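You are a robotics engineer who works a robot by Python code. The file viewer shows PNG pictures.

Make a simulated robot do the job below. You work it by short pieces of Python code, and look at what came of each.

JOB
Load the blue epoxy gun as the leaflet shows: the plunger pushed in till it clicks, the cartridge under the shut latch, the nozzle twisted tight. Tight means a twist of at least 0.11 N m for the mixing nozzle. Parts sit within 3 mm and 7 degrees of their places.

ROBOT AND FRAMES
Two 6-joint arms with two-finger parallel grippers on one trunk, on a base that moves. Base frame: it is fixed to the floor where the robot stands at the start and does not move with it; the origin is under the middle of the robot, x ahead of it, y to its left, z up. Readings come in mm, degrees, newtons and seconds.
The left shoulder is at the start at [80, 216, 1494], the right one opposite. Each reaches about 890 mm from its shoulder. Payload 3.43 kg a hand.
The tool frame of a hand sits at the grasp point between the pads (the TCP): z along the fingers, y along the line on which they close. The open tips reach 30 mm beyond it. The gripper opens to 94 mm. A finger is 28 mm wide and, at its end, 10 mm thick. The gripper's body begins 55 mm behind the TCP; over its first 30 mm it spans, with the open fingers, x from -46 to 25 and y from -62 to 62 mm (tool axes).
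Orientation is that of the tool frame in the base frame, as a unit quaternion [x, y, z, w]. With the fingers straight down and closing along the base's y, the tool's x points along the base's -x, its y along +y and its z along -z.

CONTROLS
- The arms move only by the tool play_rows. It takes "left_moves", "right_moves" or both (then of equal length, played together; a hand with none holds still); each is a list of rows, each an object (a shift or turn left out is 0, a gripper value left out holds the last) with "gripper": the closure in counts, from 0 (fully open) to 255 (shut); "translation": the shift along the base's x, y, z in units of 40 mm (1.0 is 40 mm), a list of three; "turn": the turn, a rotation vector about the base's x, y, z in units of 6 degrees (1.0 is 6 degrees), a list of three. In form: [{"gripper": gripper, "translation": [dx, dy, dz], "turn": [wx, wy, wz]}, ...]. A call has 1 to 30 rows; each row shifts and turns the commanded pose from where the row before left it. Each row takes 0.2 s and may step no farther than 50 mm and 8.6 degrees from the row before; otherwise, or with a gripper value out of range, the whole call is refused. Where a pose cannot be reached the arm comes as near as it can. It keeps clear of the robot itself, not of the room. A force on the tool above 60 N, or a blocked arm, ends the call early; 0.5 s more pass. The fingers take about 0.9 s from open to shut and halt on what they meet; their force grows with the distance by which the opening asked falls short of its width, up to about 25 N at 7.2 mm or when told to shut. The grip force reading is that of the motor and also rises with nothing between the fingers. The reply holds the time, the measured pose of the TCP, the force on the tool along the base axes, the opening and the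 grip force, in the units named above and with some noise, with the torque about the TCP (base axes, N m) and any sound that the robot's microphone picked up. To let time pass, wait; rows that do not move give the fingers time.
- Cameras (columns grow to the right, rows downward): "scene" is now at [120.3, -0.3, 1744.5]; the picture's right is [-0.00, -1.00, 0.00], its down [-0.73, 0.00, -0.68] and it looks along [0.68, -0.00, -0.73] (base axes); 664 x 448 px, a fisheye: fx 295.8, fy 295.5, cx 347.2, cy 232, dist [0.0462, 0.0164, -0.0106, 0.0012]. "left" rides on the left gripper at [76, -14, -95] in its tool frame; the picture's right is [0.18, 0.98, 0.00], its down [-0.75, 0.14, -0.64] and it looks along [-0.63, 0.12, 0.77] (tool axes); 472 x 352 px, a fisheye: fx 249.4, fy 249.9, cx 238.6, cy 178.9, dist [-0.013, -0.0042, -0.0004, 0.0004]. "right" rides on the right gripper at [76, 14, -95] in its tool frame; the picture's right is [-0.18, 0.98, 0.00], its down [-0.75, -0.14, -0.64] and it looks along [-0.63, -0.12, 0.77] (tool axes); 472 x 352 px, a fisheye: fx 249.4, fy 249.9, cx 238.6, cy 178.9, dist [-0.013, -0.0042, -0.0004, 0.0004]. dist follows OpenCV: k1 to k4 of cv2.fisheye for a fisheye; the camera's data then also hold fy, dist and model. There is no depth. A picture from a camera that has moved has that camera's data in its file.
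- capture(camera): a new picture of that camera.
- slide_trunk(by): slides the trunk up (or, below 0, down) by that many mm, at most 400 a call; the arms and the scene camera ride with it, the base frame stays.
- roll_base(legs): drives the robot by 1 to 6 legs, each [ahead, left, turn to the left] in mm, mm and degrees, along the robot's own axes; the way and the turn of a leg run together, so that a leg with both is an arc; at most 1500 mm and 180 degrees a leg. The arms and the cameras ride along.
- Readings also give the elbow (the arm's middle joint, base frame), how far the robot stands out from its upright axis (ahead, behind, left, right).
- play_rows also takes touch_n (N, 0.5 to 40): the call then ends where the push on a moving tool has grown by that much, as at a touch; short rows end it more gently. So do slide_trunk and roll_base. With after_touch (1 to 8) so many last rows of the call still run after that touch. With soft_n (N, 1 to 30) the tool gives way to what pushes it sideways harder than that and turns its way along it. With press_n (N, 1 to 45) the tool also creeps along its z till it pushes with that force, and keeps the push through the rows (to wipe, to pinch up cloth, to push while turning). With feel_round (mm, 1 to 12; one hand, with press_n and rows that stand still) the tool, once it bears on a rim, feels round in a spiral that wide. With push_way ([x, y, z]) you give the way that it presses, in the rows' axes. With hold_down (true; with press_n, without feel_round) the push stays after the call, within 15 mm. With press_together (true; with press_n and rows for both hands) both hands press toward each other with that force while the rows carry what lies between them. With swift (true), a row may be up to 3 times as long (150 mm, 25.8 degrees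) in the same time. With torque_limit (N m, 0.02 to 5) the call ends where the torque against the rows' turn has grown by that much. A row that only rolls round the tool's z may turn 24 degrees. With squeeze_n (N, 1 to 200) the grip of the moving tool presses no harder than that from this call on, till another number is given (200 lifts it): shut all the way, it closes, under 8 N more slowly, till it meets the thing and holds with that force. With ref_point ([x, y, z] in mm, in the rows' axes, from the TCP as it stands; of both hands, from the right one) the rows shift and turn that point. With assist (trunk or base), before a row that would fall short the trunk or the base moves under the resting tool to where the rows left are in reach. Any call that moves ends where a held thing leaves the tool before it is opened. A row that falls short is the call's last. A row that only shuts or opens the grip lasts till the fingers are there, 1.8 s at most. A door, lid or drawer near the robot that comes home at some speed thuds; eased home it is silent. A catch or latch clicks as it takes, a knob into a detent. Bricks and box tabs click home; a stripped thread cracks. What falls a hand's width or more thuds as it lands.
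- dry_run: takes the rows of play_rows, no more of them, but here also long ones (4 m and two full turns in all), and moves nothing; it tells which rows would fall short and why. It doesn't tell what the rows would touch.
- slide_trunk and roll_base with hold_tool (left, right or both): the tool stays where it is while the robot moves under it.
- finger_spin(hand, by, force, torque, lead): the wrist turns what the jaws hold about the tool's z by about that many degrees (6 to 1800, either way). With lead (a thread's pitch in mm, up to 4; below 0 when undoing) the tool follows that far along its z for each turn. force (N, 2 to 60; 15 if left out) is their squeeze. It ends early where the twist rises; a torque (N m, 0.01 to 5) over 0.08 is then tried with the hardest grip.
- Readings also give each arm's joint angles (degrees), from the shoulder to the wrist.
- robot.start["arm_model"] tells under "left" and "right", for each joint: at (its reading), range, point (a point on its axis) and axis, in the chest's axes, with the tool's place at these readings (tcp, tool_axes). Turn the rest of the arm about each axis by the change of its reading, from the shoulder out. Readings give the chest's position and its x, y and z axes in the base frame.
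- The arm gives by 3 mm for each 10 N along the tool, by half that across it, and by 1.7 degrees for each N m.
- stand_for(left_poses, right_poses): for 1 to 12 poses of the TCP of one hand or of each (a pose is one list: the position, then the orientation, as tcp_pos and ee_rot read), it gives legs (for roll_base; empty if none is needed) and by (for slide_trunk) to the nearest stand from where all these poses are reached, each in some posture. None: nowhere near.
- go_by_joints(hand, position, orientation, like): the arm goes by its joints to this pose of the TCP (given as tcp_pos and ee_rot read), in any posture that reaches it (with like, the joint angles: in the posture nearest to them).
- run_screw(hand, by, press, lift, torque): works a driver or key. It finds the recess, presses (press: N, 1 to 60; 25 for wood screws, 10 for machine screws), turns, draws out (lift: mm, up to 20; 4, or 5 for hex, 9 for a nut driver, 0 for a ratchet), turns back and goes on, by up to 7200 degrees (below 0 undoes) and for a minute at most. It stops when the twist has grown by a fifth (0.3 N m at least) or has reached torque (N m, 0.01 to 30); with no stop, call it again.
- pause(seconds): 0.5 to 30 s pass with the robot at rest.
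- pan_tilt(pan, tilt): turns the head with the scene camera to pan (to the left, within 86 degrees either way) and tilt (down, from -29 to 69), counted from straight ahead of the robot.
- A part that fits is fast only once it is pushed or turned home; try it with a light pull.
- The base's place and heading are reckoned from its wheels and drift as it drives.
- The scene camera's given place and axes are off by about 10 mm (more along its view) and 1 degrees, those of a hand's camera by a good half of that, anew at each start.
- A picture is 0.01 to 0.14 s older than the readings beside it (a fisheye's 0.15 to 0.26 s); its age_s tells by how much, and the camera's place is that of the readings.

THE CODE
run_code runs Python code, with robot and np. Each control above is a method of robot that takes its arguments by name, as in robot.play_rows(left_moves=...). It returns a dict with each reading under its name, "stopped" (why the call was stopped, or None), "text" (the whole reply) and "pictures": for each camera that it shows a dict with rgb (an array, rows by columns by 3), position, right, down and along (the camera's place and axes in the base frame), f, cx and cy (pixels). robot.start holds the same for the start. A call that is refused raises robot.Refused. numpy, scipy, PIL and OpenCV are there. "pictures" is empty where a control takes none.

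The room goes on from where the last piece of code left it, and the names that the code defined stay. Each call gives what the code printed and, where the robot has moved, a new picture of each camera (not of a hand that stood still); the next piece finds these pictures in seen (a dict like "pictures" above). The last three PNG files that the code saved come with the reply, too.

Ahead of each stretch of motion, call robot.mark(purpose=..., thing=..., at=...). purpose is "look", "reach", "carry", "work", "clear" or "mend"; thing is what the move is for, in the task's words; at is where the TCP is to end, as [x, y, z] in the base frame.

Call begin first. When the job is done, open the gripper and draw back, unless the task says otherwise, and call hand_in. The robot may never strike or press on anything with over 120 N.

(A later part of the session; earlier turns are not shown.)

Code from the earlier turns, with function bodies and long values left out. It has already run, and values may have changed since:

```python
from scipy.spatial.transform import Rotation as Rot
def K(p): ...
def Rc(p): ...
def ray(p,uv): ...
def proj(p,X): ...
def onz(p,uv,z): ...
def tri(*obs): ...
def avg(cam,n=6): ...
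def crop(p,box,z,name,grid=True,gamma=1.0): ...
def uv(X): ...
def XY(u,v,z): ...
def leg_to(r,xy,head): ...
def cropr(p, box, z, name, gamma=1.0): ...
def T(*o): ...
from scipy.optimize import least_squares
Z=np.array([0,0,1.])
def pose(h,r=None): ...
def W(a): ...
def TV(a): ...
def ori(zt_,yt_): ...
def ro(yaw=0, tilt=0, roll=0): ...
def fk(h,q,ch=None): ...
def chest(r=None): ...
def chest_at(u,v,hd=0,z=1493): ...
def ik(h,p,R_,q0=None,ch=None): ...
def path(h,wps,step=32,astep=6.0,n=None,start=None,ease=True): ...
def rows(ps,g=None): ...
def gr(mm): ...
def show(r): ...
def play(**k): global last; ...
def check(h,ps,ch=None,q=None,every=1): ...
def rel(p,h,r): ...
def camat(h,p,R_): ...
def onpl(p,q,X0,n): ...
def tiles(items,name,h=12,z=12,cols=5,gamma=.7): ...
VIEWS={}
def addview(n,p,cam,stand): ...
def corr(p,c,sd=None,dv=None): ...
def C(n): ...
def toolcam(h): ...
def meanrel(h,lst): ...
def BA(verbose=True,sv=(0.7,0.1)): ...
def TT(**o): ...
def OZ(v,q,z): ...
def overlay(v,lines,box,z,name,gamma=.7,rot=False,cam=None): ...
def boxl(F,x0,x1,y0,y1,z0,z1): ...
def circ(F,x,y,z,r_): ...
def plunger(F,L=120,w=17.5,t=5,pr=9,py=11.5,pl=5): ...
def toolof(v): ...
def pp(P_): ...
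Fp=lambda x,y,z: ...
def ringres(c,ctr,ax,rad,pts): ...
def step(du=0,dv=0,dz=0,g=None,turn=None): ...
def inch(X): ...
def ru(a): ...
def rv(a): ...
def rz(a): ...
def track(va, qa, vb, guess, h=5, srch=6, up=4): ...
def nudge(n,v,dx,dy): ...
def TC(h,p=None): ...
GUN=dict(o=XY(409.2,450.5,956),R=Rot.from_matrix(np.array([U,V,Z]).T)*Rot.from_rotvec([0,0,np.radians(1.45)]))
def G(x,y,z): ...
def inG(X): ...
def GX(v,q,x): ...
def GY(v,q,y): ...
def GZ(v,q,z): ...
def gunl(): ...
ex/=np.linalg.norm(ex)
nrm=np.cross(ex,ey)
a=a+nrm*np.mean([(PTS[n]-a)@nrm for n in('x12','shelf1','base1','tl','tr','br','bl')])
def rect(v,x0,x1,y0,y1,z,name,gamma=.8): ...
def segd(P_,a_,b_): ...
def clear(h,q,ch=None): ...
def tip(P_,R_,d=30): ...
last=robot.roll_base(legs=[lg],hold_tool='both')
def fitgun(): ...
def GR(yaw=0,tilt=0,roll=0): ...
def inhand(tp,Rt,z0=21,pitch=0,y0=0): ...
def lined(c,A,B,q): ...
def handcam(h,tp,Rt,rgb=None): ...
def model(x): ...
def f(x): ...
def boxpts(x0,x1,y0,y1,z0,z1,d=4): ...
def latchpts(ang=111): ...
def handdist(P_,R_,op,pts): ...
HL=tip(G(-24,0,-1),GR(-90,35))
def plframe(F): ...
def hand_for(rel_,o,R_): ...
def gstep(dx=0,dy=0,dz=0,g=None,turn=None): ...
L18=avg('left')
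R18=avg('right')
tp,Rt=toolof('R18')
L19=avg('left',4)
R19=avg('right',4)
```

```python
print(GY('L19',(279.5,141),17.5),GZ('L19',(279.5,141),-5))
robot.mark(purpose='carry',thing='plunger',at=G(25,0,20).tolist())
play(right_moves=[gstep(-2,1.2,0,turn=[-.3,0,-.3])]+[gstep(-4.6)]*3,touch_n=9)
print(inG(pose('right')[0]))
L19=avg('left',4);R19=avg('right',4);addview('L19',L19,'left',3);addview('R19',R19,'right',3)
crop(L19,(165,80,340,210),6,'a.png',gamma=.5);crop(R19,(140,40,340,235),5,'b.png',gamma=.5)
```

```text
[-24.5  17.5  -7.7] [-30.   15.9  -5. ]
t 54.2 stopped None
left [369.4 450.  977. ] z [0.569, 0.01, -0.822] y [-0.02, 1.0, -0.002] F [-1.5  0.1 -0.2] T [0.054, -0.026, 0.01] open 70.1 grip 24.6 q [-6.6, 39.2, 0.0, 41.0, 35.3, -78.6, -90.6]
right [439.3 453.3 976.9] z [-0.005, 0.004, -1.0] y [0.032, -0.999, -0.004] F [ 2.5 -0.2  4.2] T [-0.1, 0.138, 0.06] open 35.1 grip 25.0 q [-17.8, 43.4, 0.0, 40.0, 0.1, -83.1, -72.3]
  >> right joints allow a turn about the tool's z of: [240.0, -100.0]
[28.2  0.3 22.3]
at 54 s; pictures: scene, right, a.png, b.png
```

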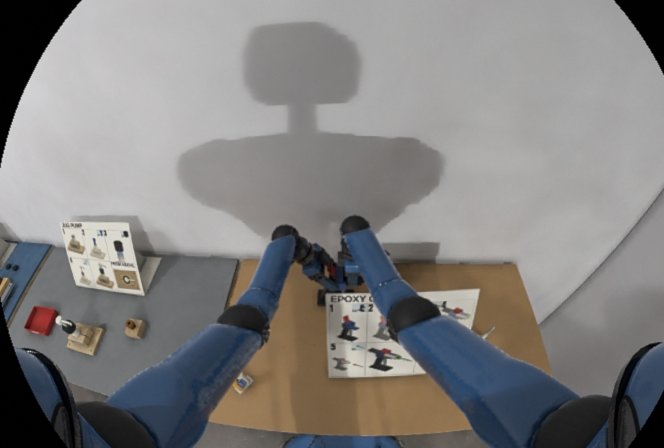

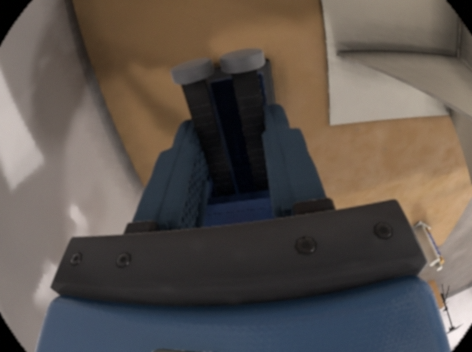

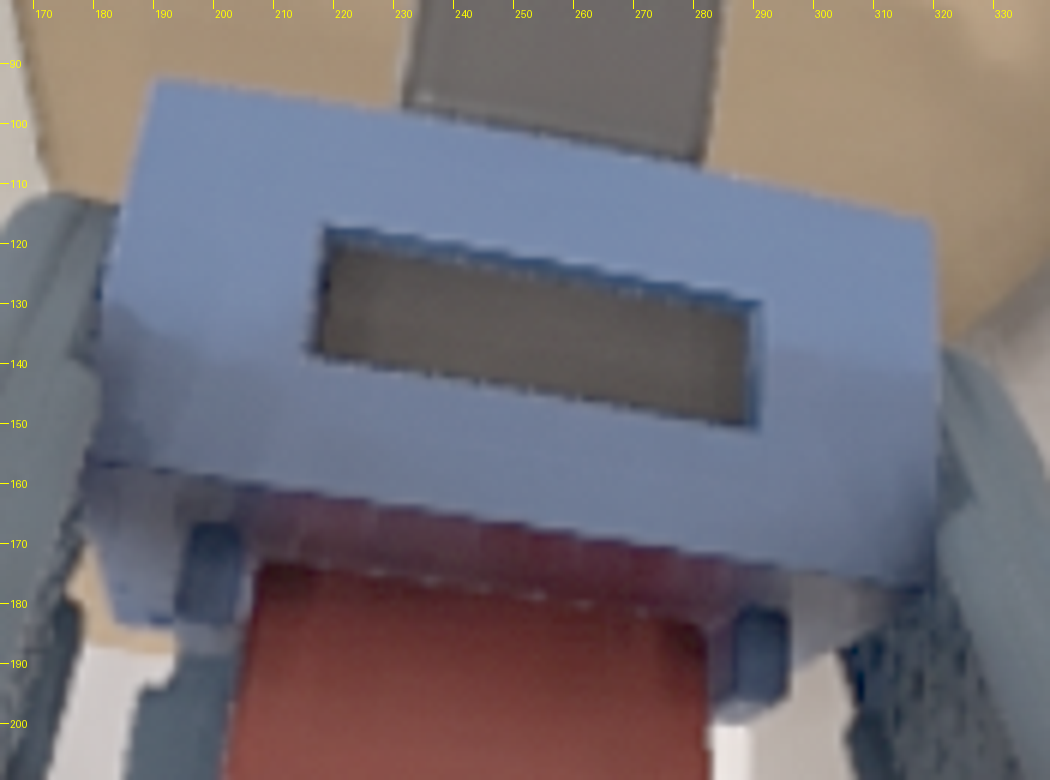

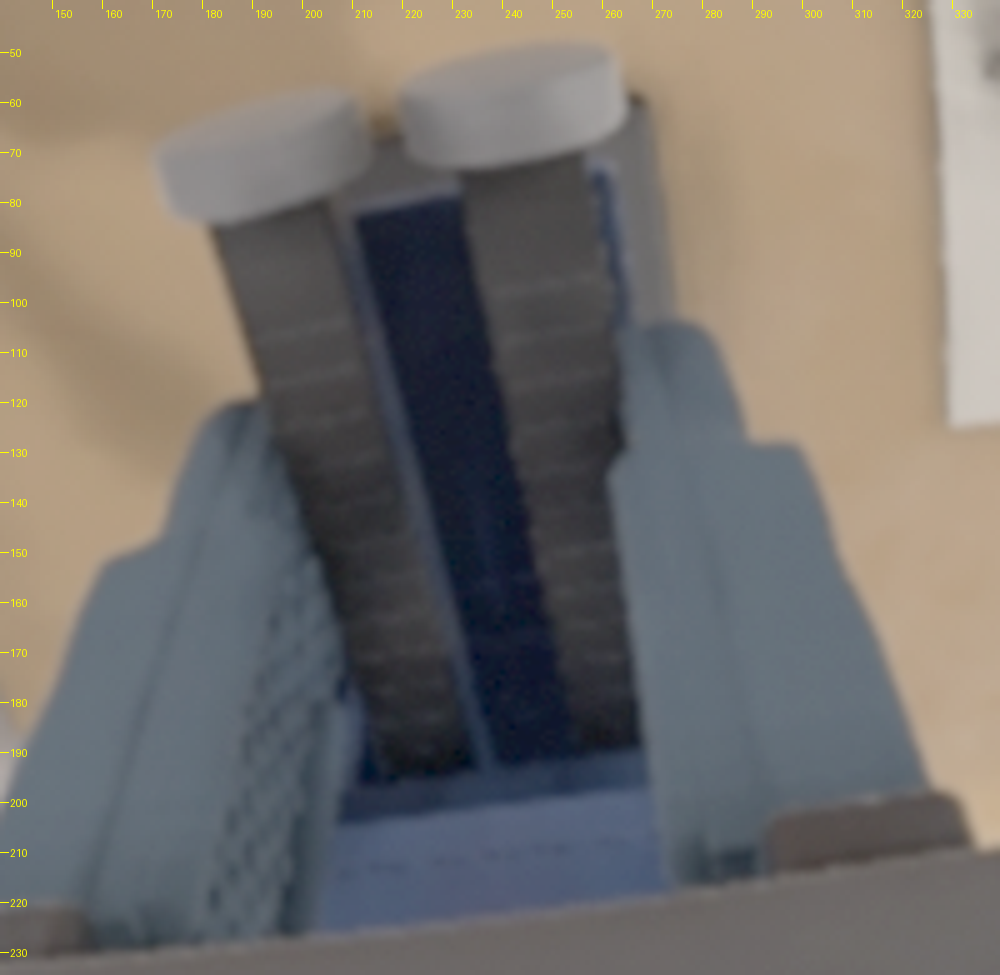

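```python
robot.mark(purpose='clear',thing='plunger',at=pose('right')[0].tolist())
play(right_moves=[gstep(.5,0,.8,g=gr(50)),gstep()])
print(inG(pose('right')[0]))
L20=avg('left',4);R20=avg('right',4);addview('L20',L20,'left',3);addview('R20',R20,'right',3)
crop(L20,(165,80,340,210),6,'a.png',gamma=.5);crop(R20,(140,40,340,235),6,'b.png',gamma=.5)
```

```text
t 56.0 stopped None
left [369.4 450.2 977. ] z [0.569, 0.01, -0.822] y [-0.02, 1.0, -0.002] F [-0.7 -0.5  0.1] T [0.026, 0.054, -0.02] open 70.1 grip 25.1 q [-6.6, 39.1, 0.0, 41.2, 35.3, -78.7, -90.6]
right [437.6 452.9 978.5] z [0.004, -0.002, -1.0] y [0.025, -1.0, 0.002] F [-0.2  0.7  0.2] T [-0.022, -0.023, 0.0] open 49.9 grip 0.1 q [-18.1, 43.6, 0.0, 39.8, -0.2, -83.5, -71.6]
  >> right joints allow a turn about the tool's z of: [240.0, -100.0]
[26.5 -0.1 23.9]
at 56 s; pictures: scene, right, a.png, b.png
```

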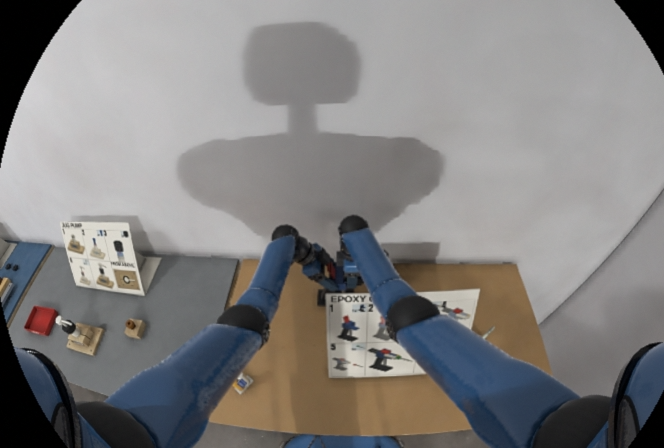

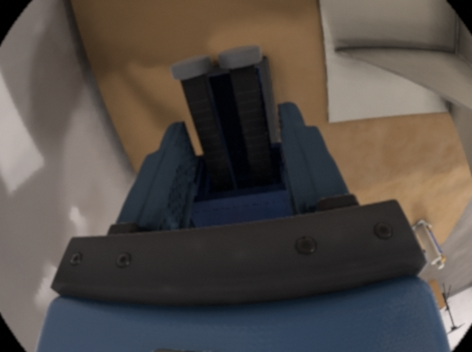

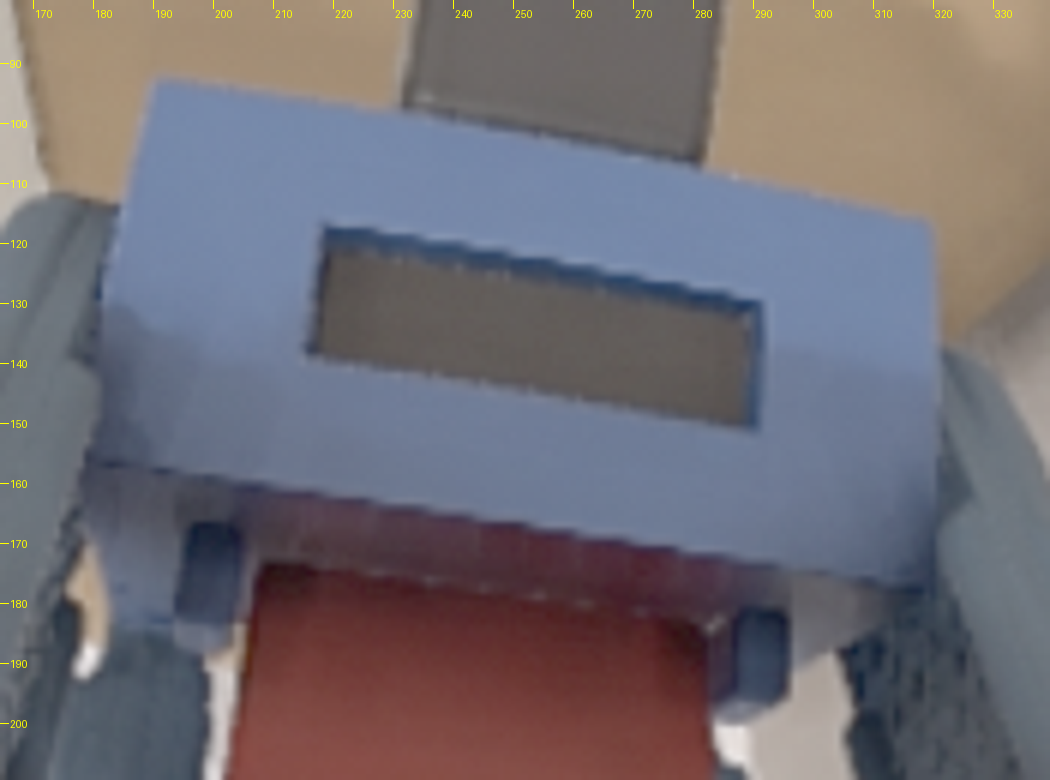

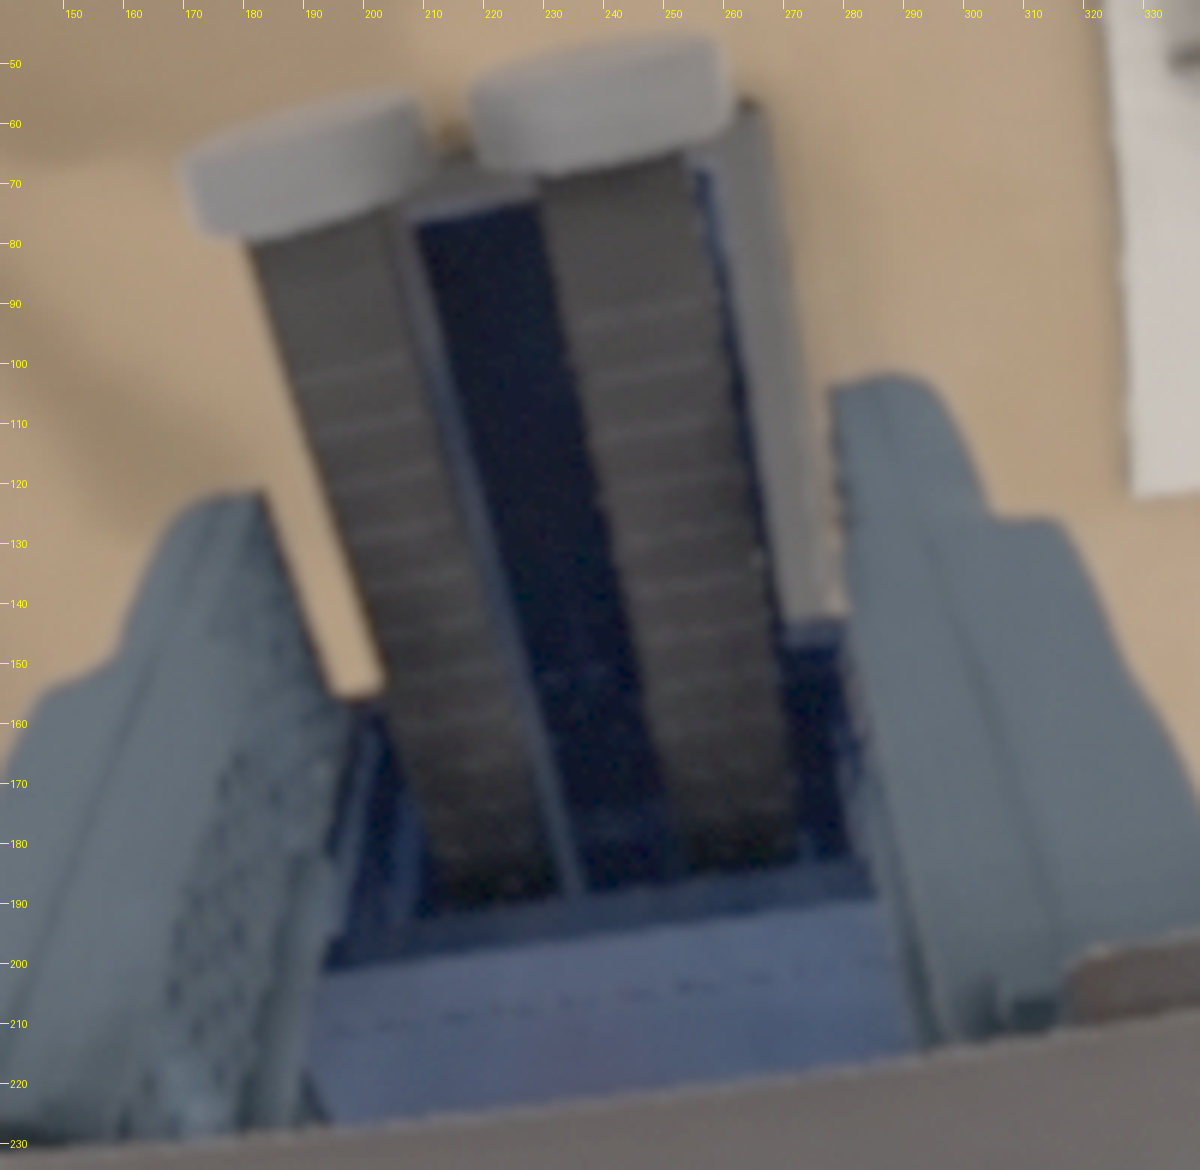

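```python
robot.mark(purpose='work',thing='plunger',at=G(27,0,23).tolist())
play(right_moves=[gstep(8,0,-.3,g=gr(46)),gstep(11,0,-.4),gstep(5.3,0,0),gstep(g=255),gstep()])
R21=avg('right',3)
if 33<last['right_opening']<37:
    play(right_moves=[gstep(-2,0,1.0,turn=[0,-1,0]),gstep(-4,0,.8,turn=[0,-.7,0])]+[gstep(-4.3)]*4,touch_n=9)
print(inG(pose('right')[0]))
L22=avg('left',4);R22=avg('right',4);addview('L22',L22,'left',3);addview('R22',R22,'right',3)
crop(L22,(165,60,340,210),5,'a.png',gamma=.5);crop(R22,(140,40,340,235),5,'b.png',gamma=.5)
```

```text
t 58.0 stopped None
left [369.5 450.1 977. ] z [0.569, 0.01, -0.822] y [-0.02, 1.0, -0.002] F [-0.  -0.1  0.2] T [0.004, 0.009, -0.01] open 70.1 grip 24.3 q [-6.6, 39.2, 0.0, 41.1, 35.3, -78.6, -90.6]
right [461.6 452.6 978. ] z [0.003, 0.007, -1.0] y [0.025, -1.0, -0.007] F [ 1.  -1.8  0.9] T [-0.01, 0.071, 0.04] open 35.1 grip 25.6 q [-15.8, 41.1, 0.0, 44.5, -0.2, -85.2, -73.9]
  >> right joints allow a turn about the tool's z of: [240.0, -90.0]
t 59.6 stopped None
left [369.3 450.1 977. ] z [0.569, 0.011, -0.822] y [-0.023, 1.0, -0.003] F [-1.5  2.3  0.3] T [-0.04, -0.014, 0.0] open 70.1 grip 25.3 q [-6.6, 39.2, 0.0, 41.0, 35.3, -78.5, -90.6]
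right [438.7 452.2 980. ] z [0.028, 0.004, -1.0] y [0.027, -1.0, -0.003] F [ 2.2 -0.7  4.2] T [-0.001, 0.112, 0.03] open 35.1 grip 24.7 q [-18.4, 43.8, 0.0, 39.7, -1.7, -83.7, -71.2]
  >> right joints allow a turn about the tool's z of: [240.0, -100.0]
[27.7 -0.8 25.4]
at 60 s; pictures: scene, right, a.png, b.png
```

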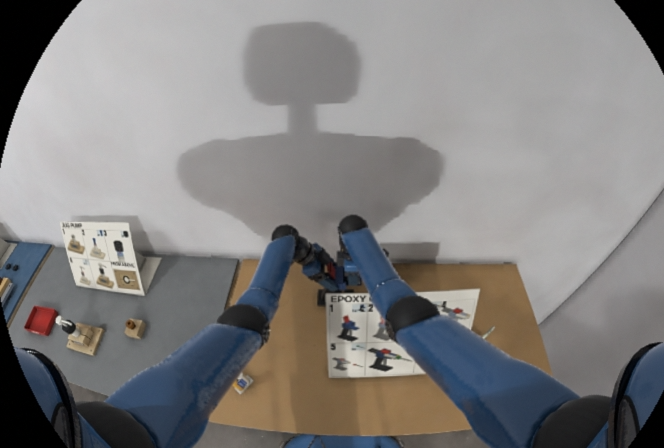

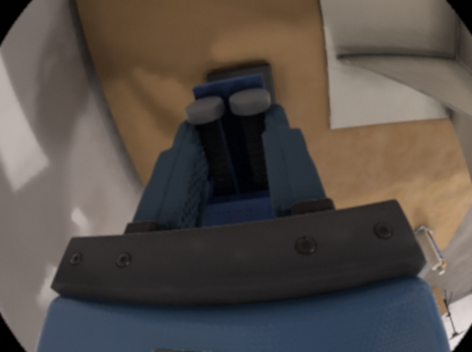

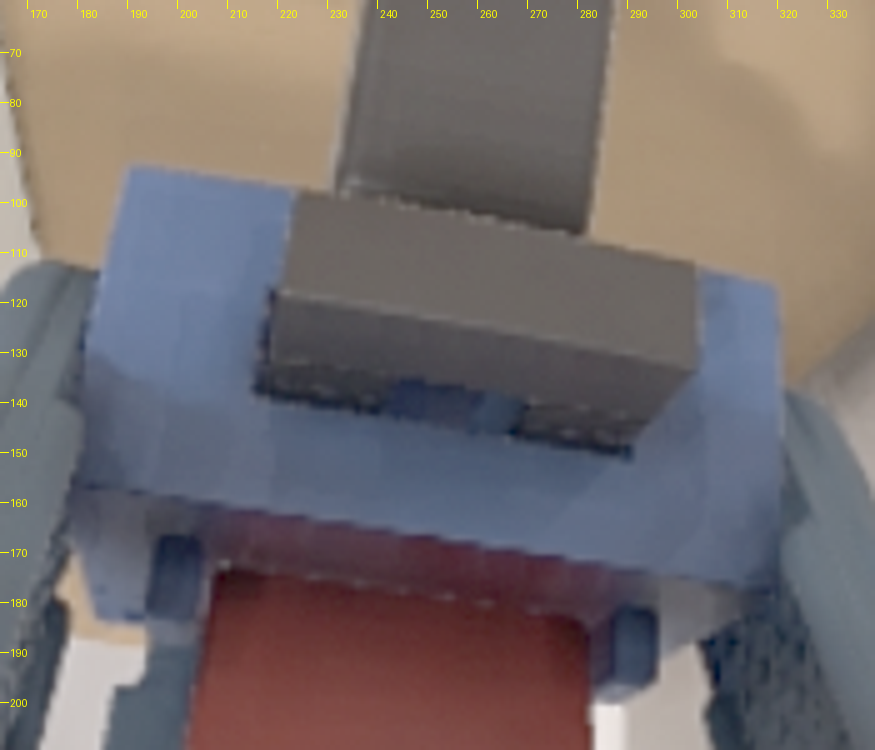

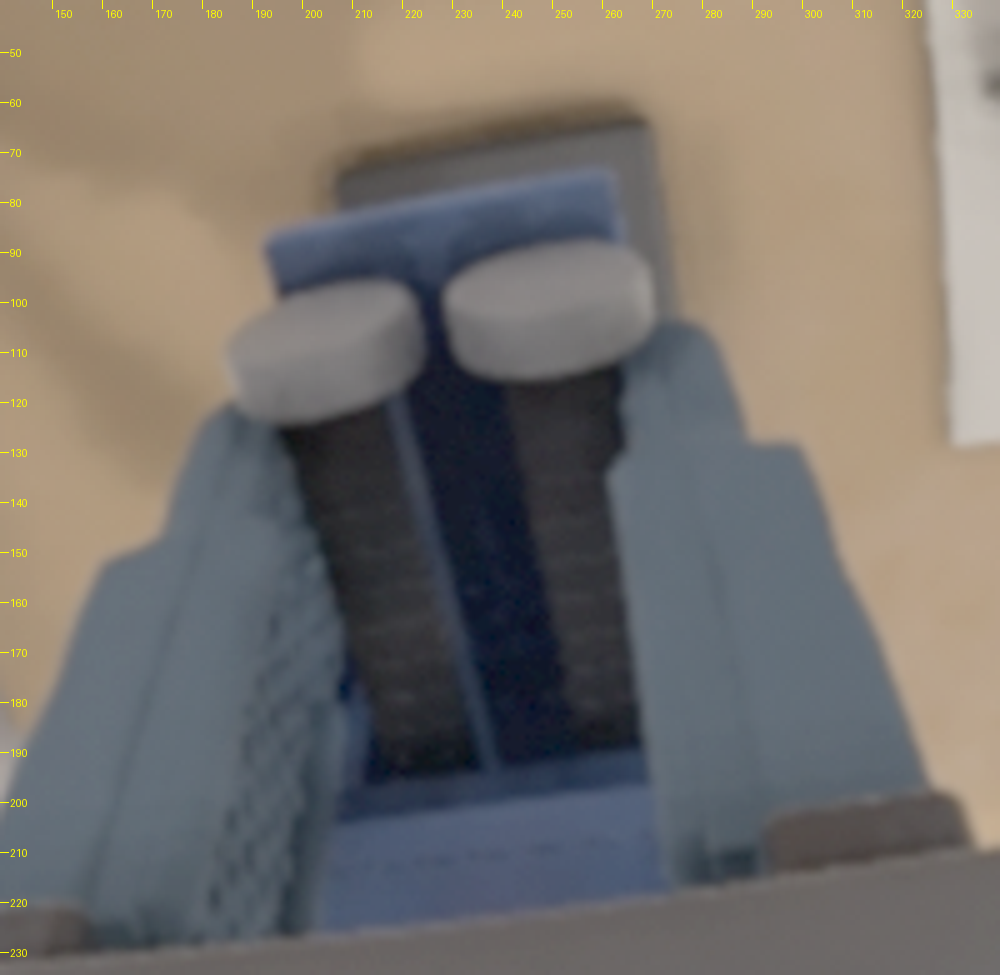

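```python
def fithand(v,pts,lines=(),sp=3,sa=.25):
    h=VIEWS[v]['cam'];tp0,Rt0=toolof(v)
    def m(x): return tp0+GUN['R'].apply(x[:3]),Rot.from_rotvec(GUN['R'].apply(np.radians(x[3:6])))*Rt0
    def f(x):
        c=handcam(h,*m(x))
        return np.concatenate([np.ravel([(proj(c,G(*X))-q)/.6 for X,q in pts]),[lined(c,G(*A),G(*B),q)/.6 for A,B,q in lines],x[:3]/sp,x[3:]/sa])
    o=least_squares(f,np.zeros(6));print('offset',np.round(o.x,2).tolist(),'res',o.fun[:-6]*.6,'tcp',inG(m(o.x)[0]))
    return m(o.x)
H22=fithand('R22',[((58.8,19.8,-12.4),(192.2,88.8)),((58.8,-19.8,-16),(261.5,72.8)),((38.3,-31.2,-127),(269.3,64.5))],[((0,-30,18),(0,30,18),(210,204)),((0,-30,18),(0,30,18),(265,197)),((38.3,-31,-127),(38.3,31,-127),(215,72.3))])
H20=fithand('R20',[],[((0,-30,18),(0,30,18),(200,200.3)),((0,-30,18),(0,30,18),(280,190)),((58.8,-20,-12.4),(58.8,20,-12.4),(218,75.2)),((8.4,-35,-18),(8.4,35,-18),(274,143.3)),((8.4,-35,-18),(8.4,35,-18),(199,155.5))])
c=handcam('right',*H22);print([inG(onpl(c,q,G(0,0,-1),Z)) for q in[(204,104.5),(249,96.5)]])
print('recess top',inG(onpl(c,(240,192.6),G(0,0,0),GUN['R'].apply([1,0,0]))))
overlay(None,gunl()+boxl(G,-88,38.3,-31.2,31.2,-133,-127),(170,50,310,235),7,'a.png',.5,cam=handcam('right',*H22,R22['rgb']))
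```

```text
offset [-0.62, 0.88, -0.87, 0.03, 0.04, -0.01] res [-0.6 -0.4  0.6  0.6 -0.2 -0.7  0.2  0.2 -0.9] tcp [28.7  1.  23.5]
offset [-2.03, -0.0, -0.36, 0.03, -0.21, 0.02] res [-0.9 -0.3 -0.9  1.   1.3] tcp [25.2 -0.4 22.5]
[array([51.8, 12.7, -1. ]), array([ 51.7, -10.9,  -1. ])]
recess top [ 0.   3.4 11.7]
at 60 s; pictures: a.png
```

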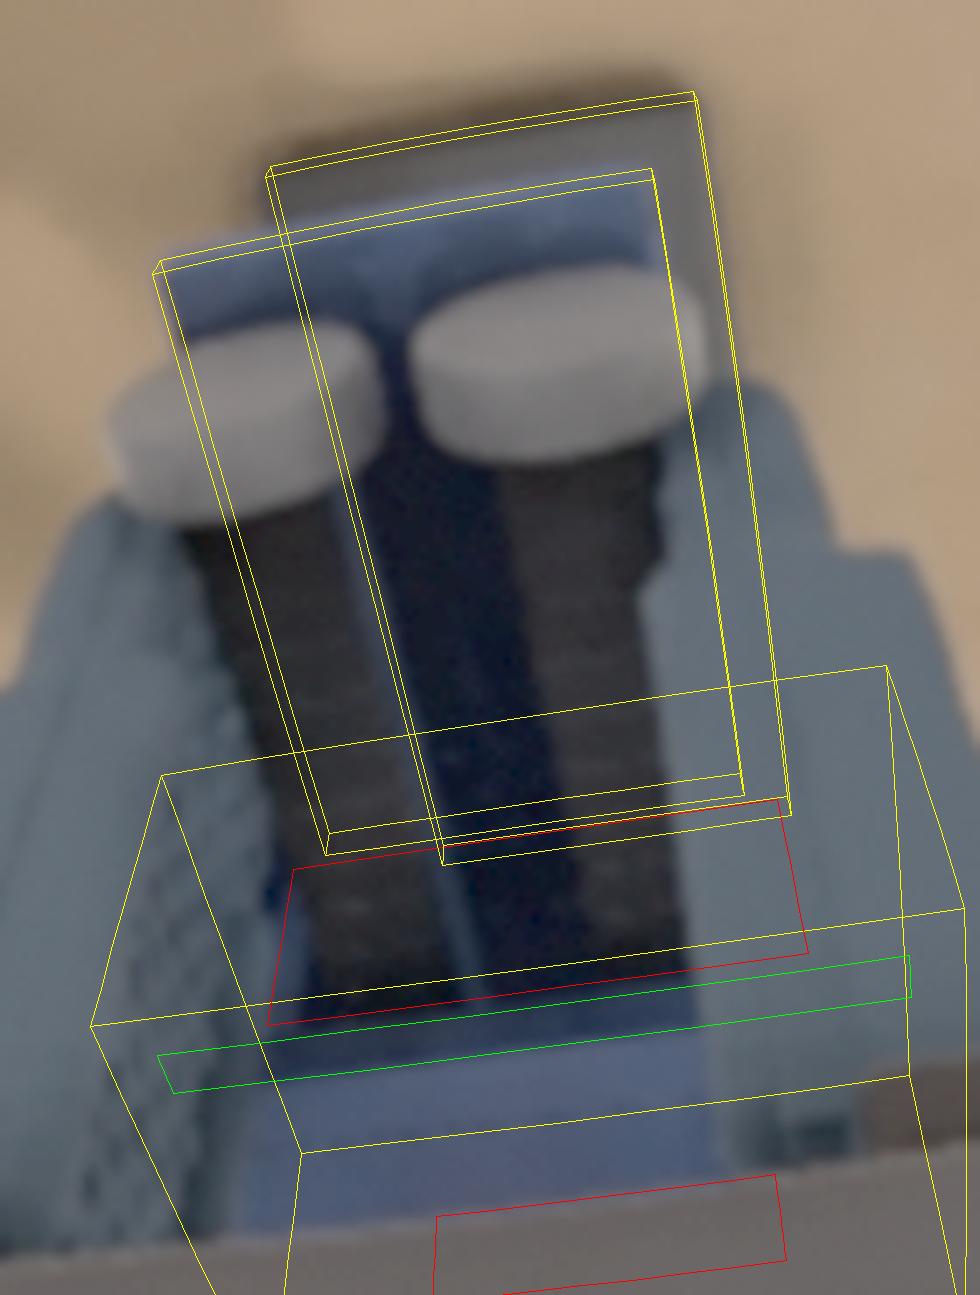

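```python
Rp=GR(90,25);Pp=G(58,0,1.8)-Rp.apply([-14,0,30])
cur=(G(28.2,.4,23.2),H22[1])
ps=path('right',[(Pp,Rp)],n=6,start=cur)
print([inG(p_+R_.apply([14,0,30])) for p_,R_ in ps]);print(check('right',ps,every=10))
robot.mark(purpose='reach',thing='plunger',at=Pp.tolist())
play(right_moves=[gstep(g=gr(54))]+rows(ps)+[gstep(g=255),gstep()])
L23=avg('left',4);R23=avg('right',4);addview('L23',L23,'left',3);addview('R23',R23,'right',3)
print(inG(pose('right')[0]),inG(Pp))
overlay('R23',gunl(),(150,60,330,235),7,'a.png',.5)
```

```text
[array([43.1,  0.6, -6.4]), array([46.9,  0.6, -7. ]), array([54.5,  0.4, -8.1]), array([63.9,  0.3, -9.1]), array([73.2,  0.2, -9.8]), array([ 80.1,   0. , -10. ]), array([ 83.4,   0. , -10. ])]
0 [439.2 453.4 977.8] [-18.5  44.3   0.   38.3  -1.7 -82.9 -71.1] 0.0 elb [ 540.2  161.  1260.2] wr [ 433.2  452.  1182.7]
6 [494.4 454.4 977.7] [ -4.   36.9   0.   48.5  25.1 -84.  -88. ] 0.0 elb [ 612.2  144.5 1226.1] wr [ 581.   456.4 1163.5]
[ -4.   36.9   0.   48.5  25.1 -84.  -88. ]
t 63.8 stopped None
left [369.4 450.2 977. ] z [0.568, 0.012, -0.823] y [-0.021, 1.0, -0.0] F [-0.1  0.4 -1.1] T [0.013, 0.005, -0.04] open 70.1 grip 24.2 q [-6.6, 39.1, 0.0, 41.2, 35.3, -78.7, -90.5]
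right [493.9 453.3 979.6] z [-0.421, -0.013, -0.907] y [0.025, -1.0, 0.002] F [0.3 1.2 0. ] T [0.027, -0.036, 0.02] open 0.0 grip 19.4 q [-3.9, 36.6, 0.0, 49.5, 24.8, -84.7, -87.9]
  >> right joints allow a turn about the tool's z of: [260.0, -80.0]
[82.8 -1.1 25. ] [83.4  0.  23.1]
at 64 s; pictures: scene, right, a.png
```

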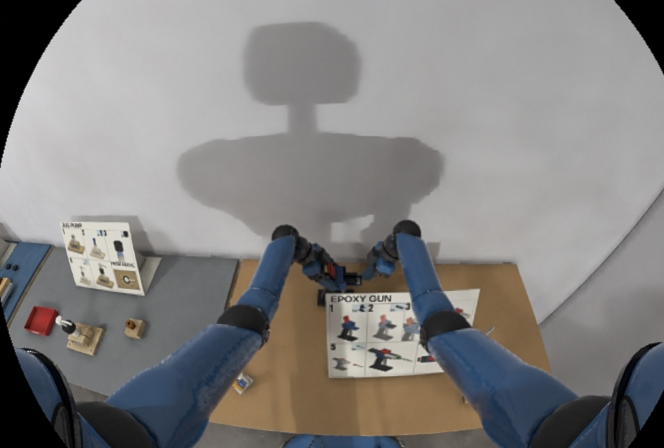

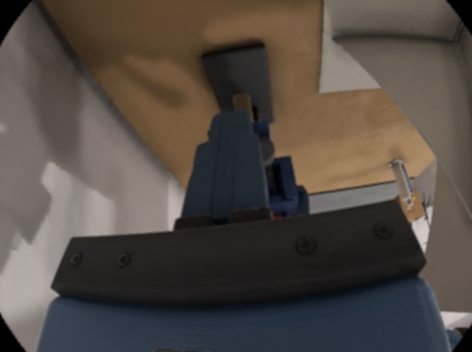

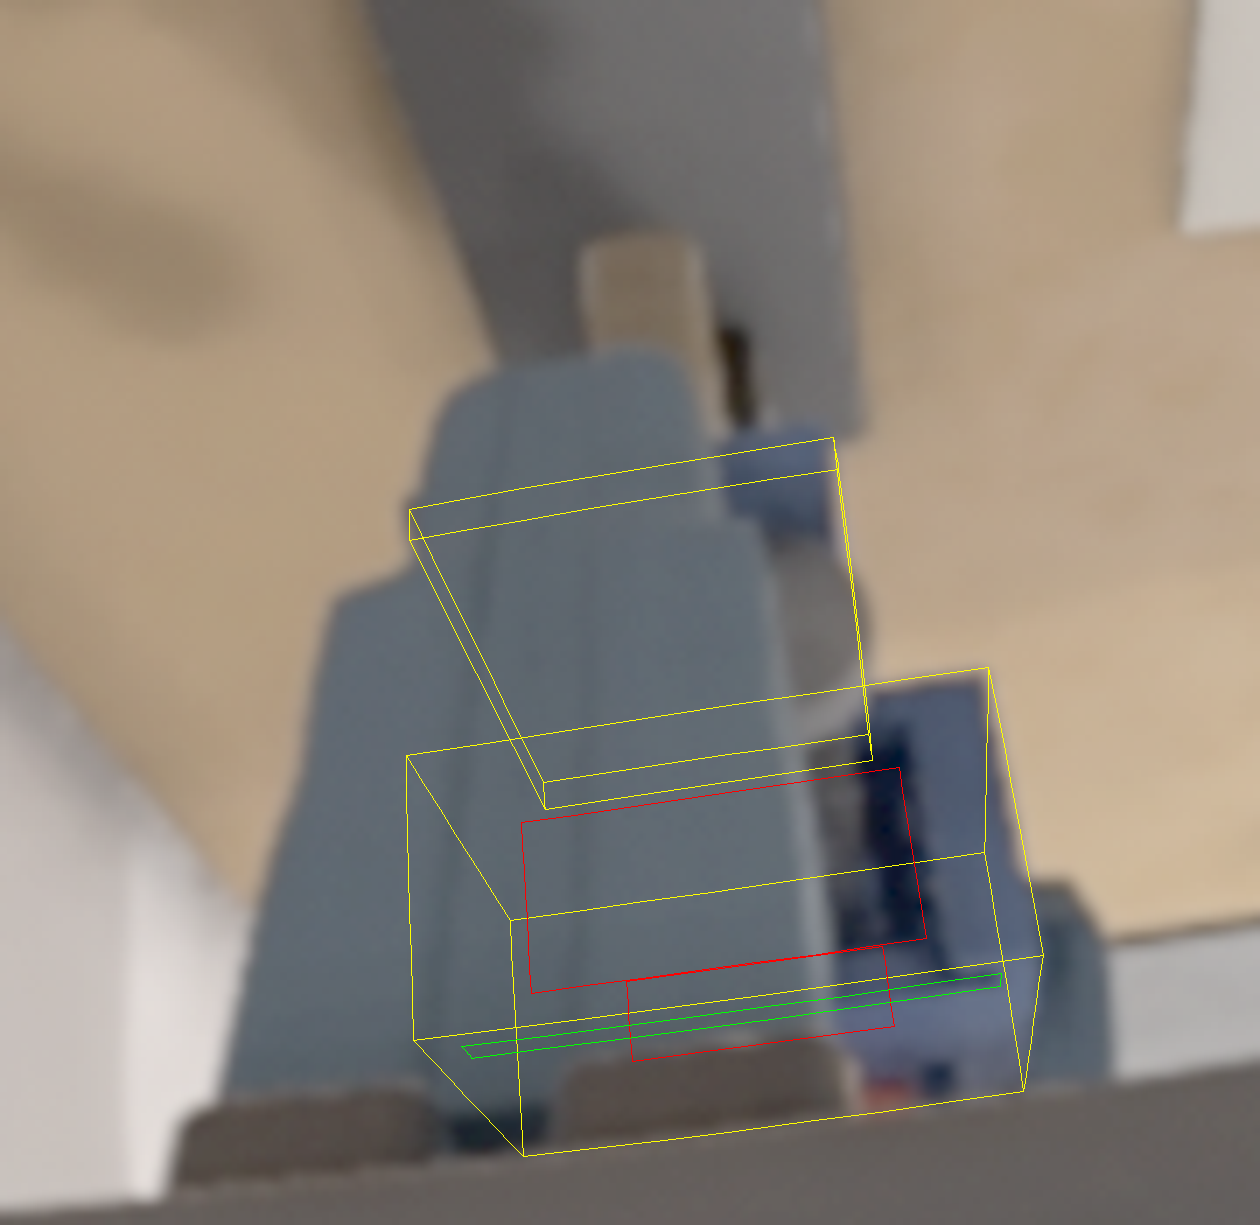

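```python
robot.mark(purpose='work',thing='plunger',at=G(21,0,23).tolist())
play(right_moves=[gstep(-4,.5,-.8)]+[gstep(-5)]*9+[gstep(-3)]+[gstep(-1.6)]*7,touch_n=14)
p_,R_=pose('right');print('corner',inG(p_+R_.apply([-14,0,30])))
L24=avg('left',4);R24=avg('right',4);addview('L24',L24,'left',3);addview('R24',R24,'right',3)
crop(L24,(150,0,370,210),5,'a.png',gamma=.6);crop(R24,(150,40,330,235),6,'b.png',gamma=.5)
```

```text
t 67.8 stopped None
left [367.3 451.5 977.2] z [0.569, 0.014, -0.822] y [-0.024, 1.0, 0.0] F [-5.2  0.3 -1. ] T [0.081, -0.062, -0.01] open 70.1 grip 25.0 q [-6.4, 39.1, 0.0, 41.3, 35.2, -78.8, -90.6]
right [433.7 453.1 977.9] z [-0.415, -0.013, -0.91] y [0.025, -1.0, 0.003] F [ 6.  -0.9  0.6] T [-0.026, -0.121, 0.02] open 0.0 grip 19.4 q [-10.2, 39.1, 0.0, 44.7, 24.5, -80.1, -82.9]
  >> right joints allow a turn about the tool's z of: [250.0, -90.0]
  >> heard: snap
corner [-2.5  0.1  1.8]
at 68 s; pictures: scene, right, a.png, b.png
```

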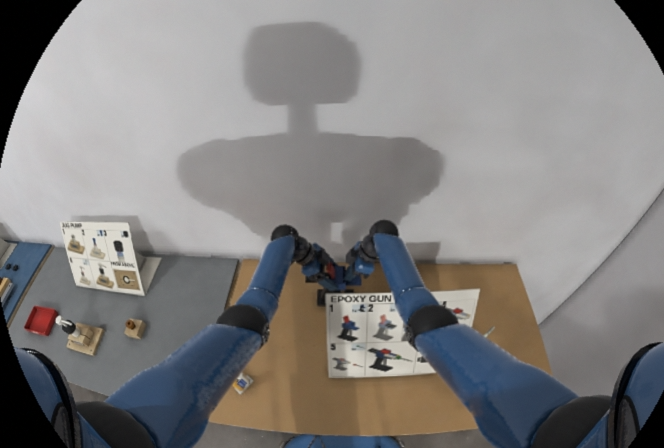

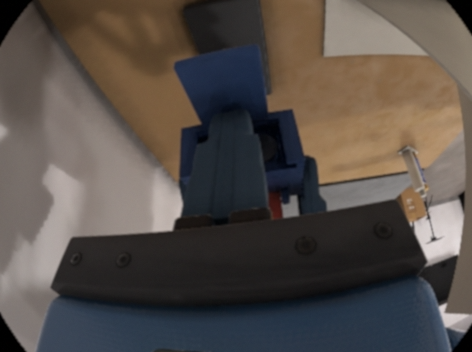

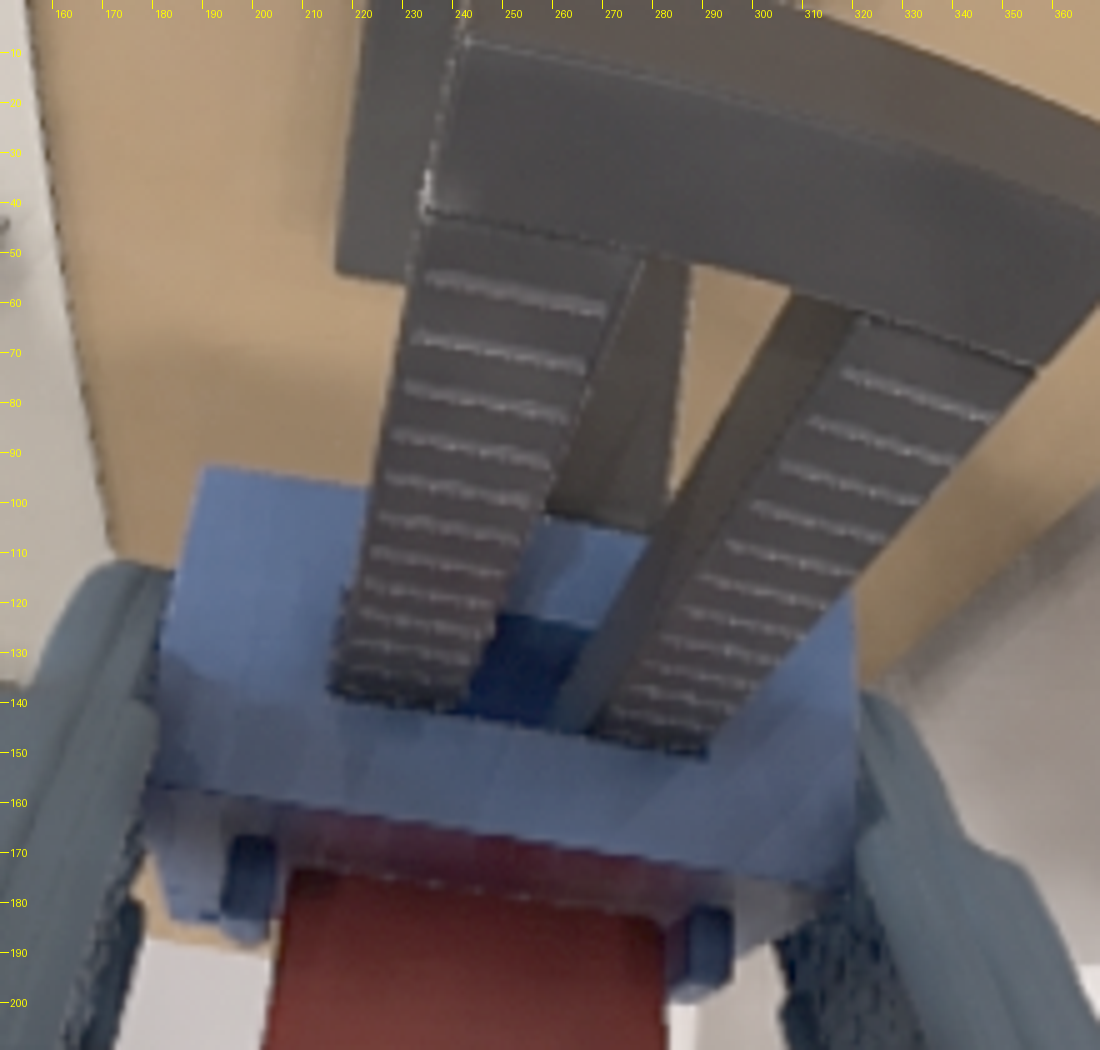

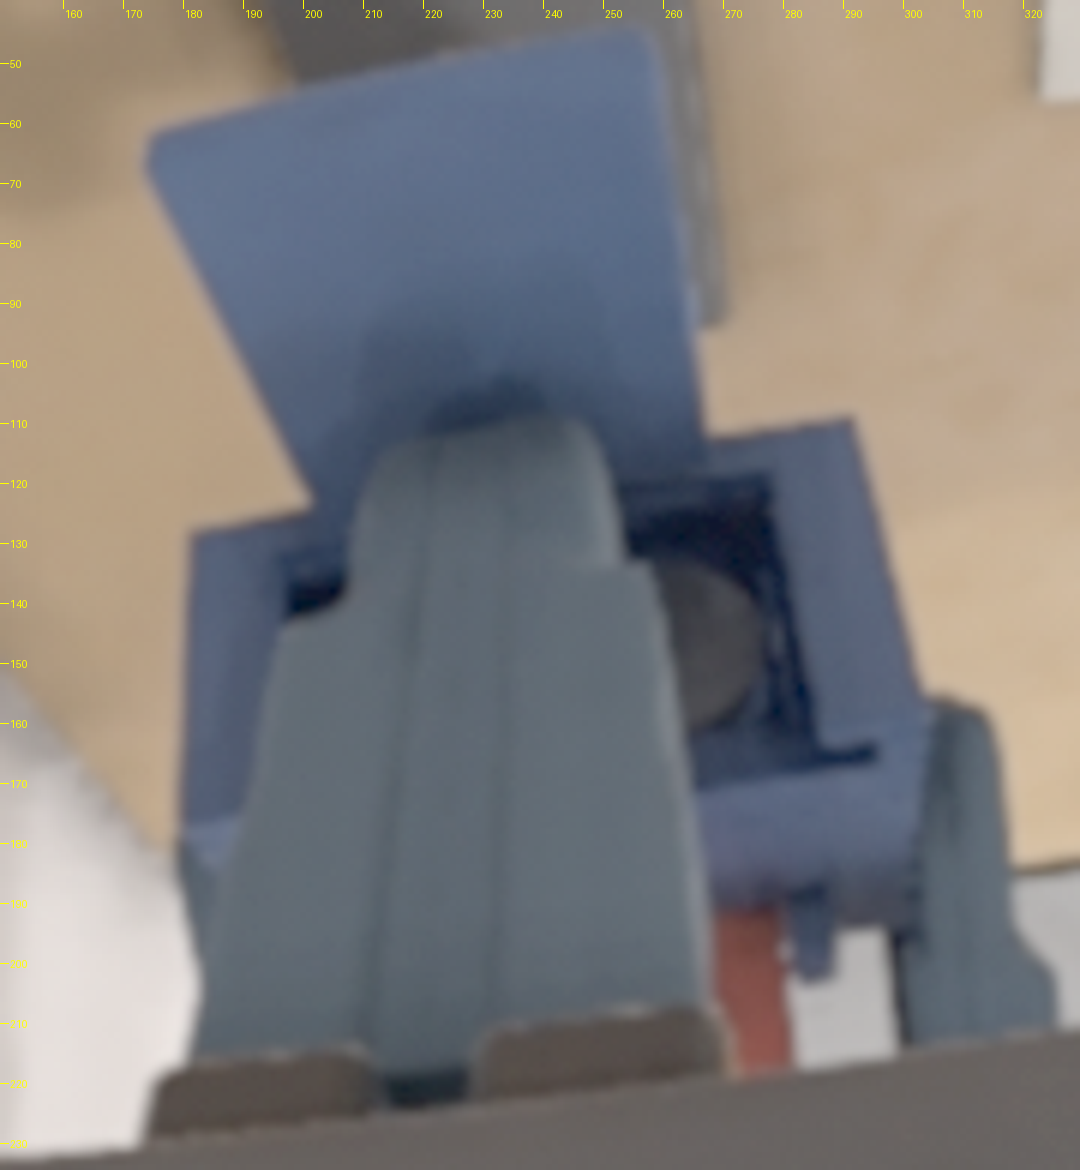

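```python
REAR=[((-45.3,-35,-18),(190.3,92.3)),((-45.3,35,-18),(319.8,116)),((-45.3,-18.6,-6.2),(218.3,116.8)),((-45.3,18.6,-6.2),(291.7,129.8)),((-45.3,-18.6,6.2),(215.5,138.3)),((-45.3,18.6,6.2),(291,151.2))]
HG=fithand('L19',REAR,[((-45.3,-35,18),(-45.3,35,18),(200,159)),((-45.3,-35,18),(-45.3,35,18),(290,173.5))],sp=2,sa=.2)
LG=(HG[1].inv().apply(GUN['o']-HG[0]),HG[1].inv()*GUN['R'])   # gun in the left hand
c=handcam('left',*HG,L24['rgb'])
def on(c,q,axis,val): 
    n=np.eye(3)[axis];return inG(onpl(c,q,G(*(n*val)),GUN['R'].apply(n)))
print(on(c,(243,7.5),2,5),on(c,(234.5,41.3),2,5),on(c,(356.5,73.5),2,5),on(c,(243,7.5),1,-17.5),on(c,(356.5,73.5),1,17.5))
print('leaflet',[(onpl(C('R1'),q,a,nrm)-a)@ex for q in[(303.3,169.5),(281.3,173),(295,172)]])
overlay(None,plunger(lambda x,y,z:G(x-115.5,y,z),112.7,17.5,5,10,12,6),(170,0,400,190),5,'a.png',.6,cam=c)
```

```text
offset [-0.73, 0.78, -0.36, 0.03, 0.07, -0.05] res [ 0.6 -0.4 -0.3  0.2  0.7 -0.9 -0.3 -0.8 -0.2  0.2 -0.2 -0.   1.2  0.5] tcp [-42.    0.2  22.6]
[-118.   -17.7    5. ] [-106.3  -18.1    5. ] [-106.4   17.9    5. ] [-107.6  -17.5  -10.1] [-106.9   17.5    5.6]
leaflet [np.float64(272.0332808170102), np.float64(300.6639107021957), np.float64(283.18585574241416)]
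at 68 s; pictures: a.png
```

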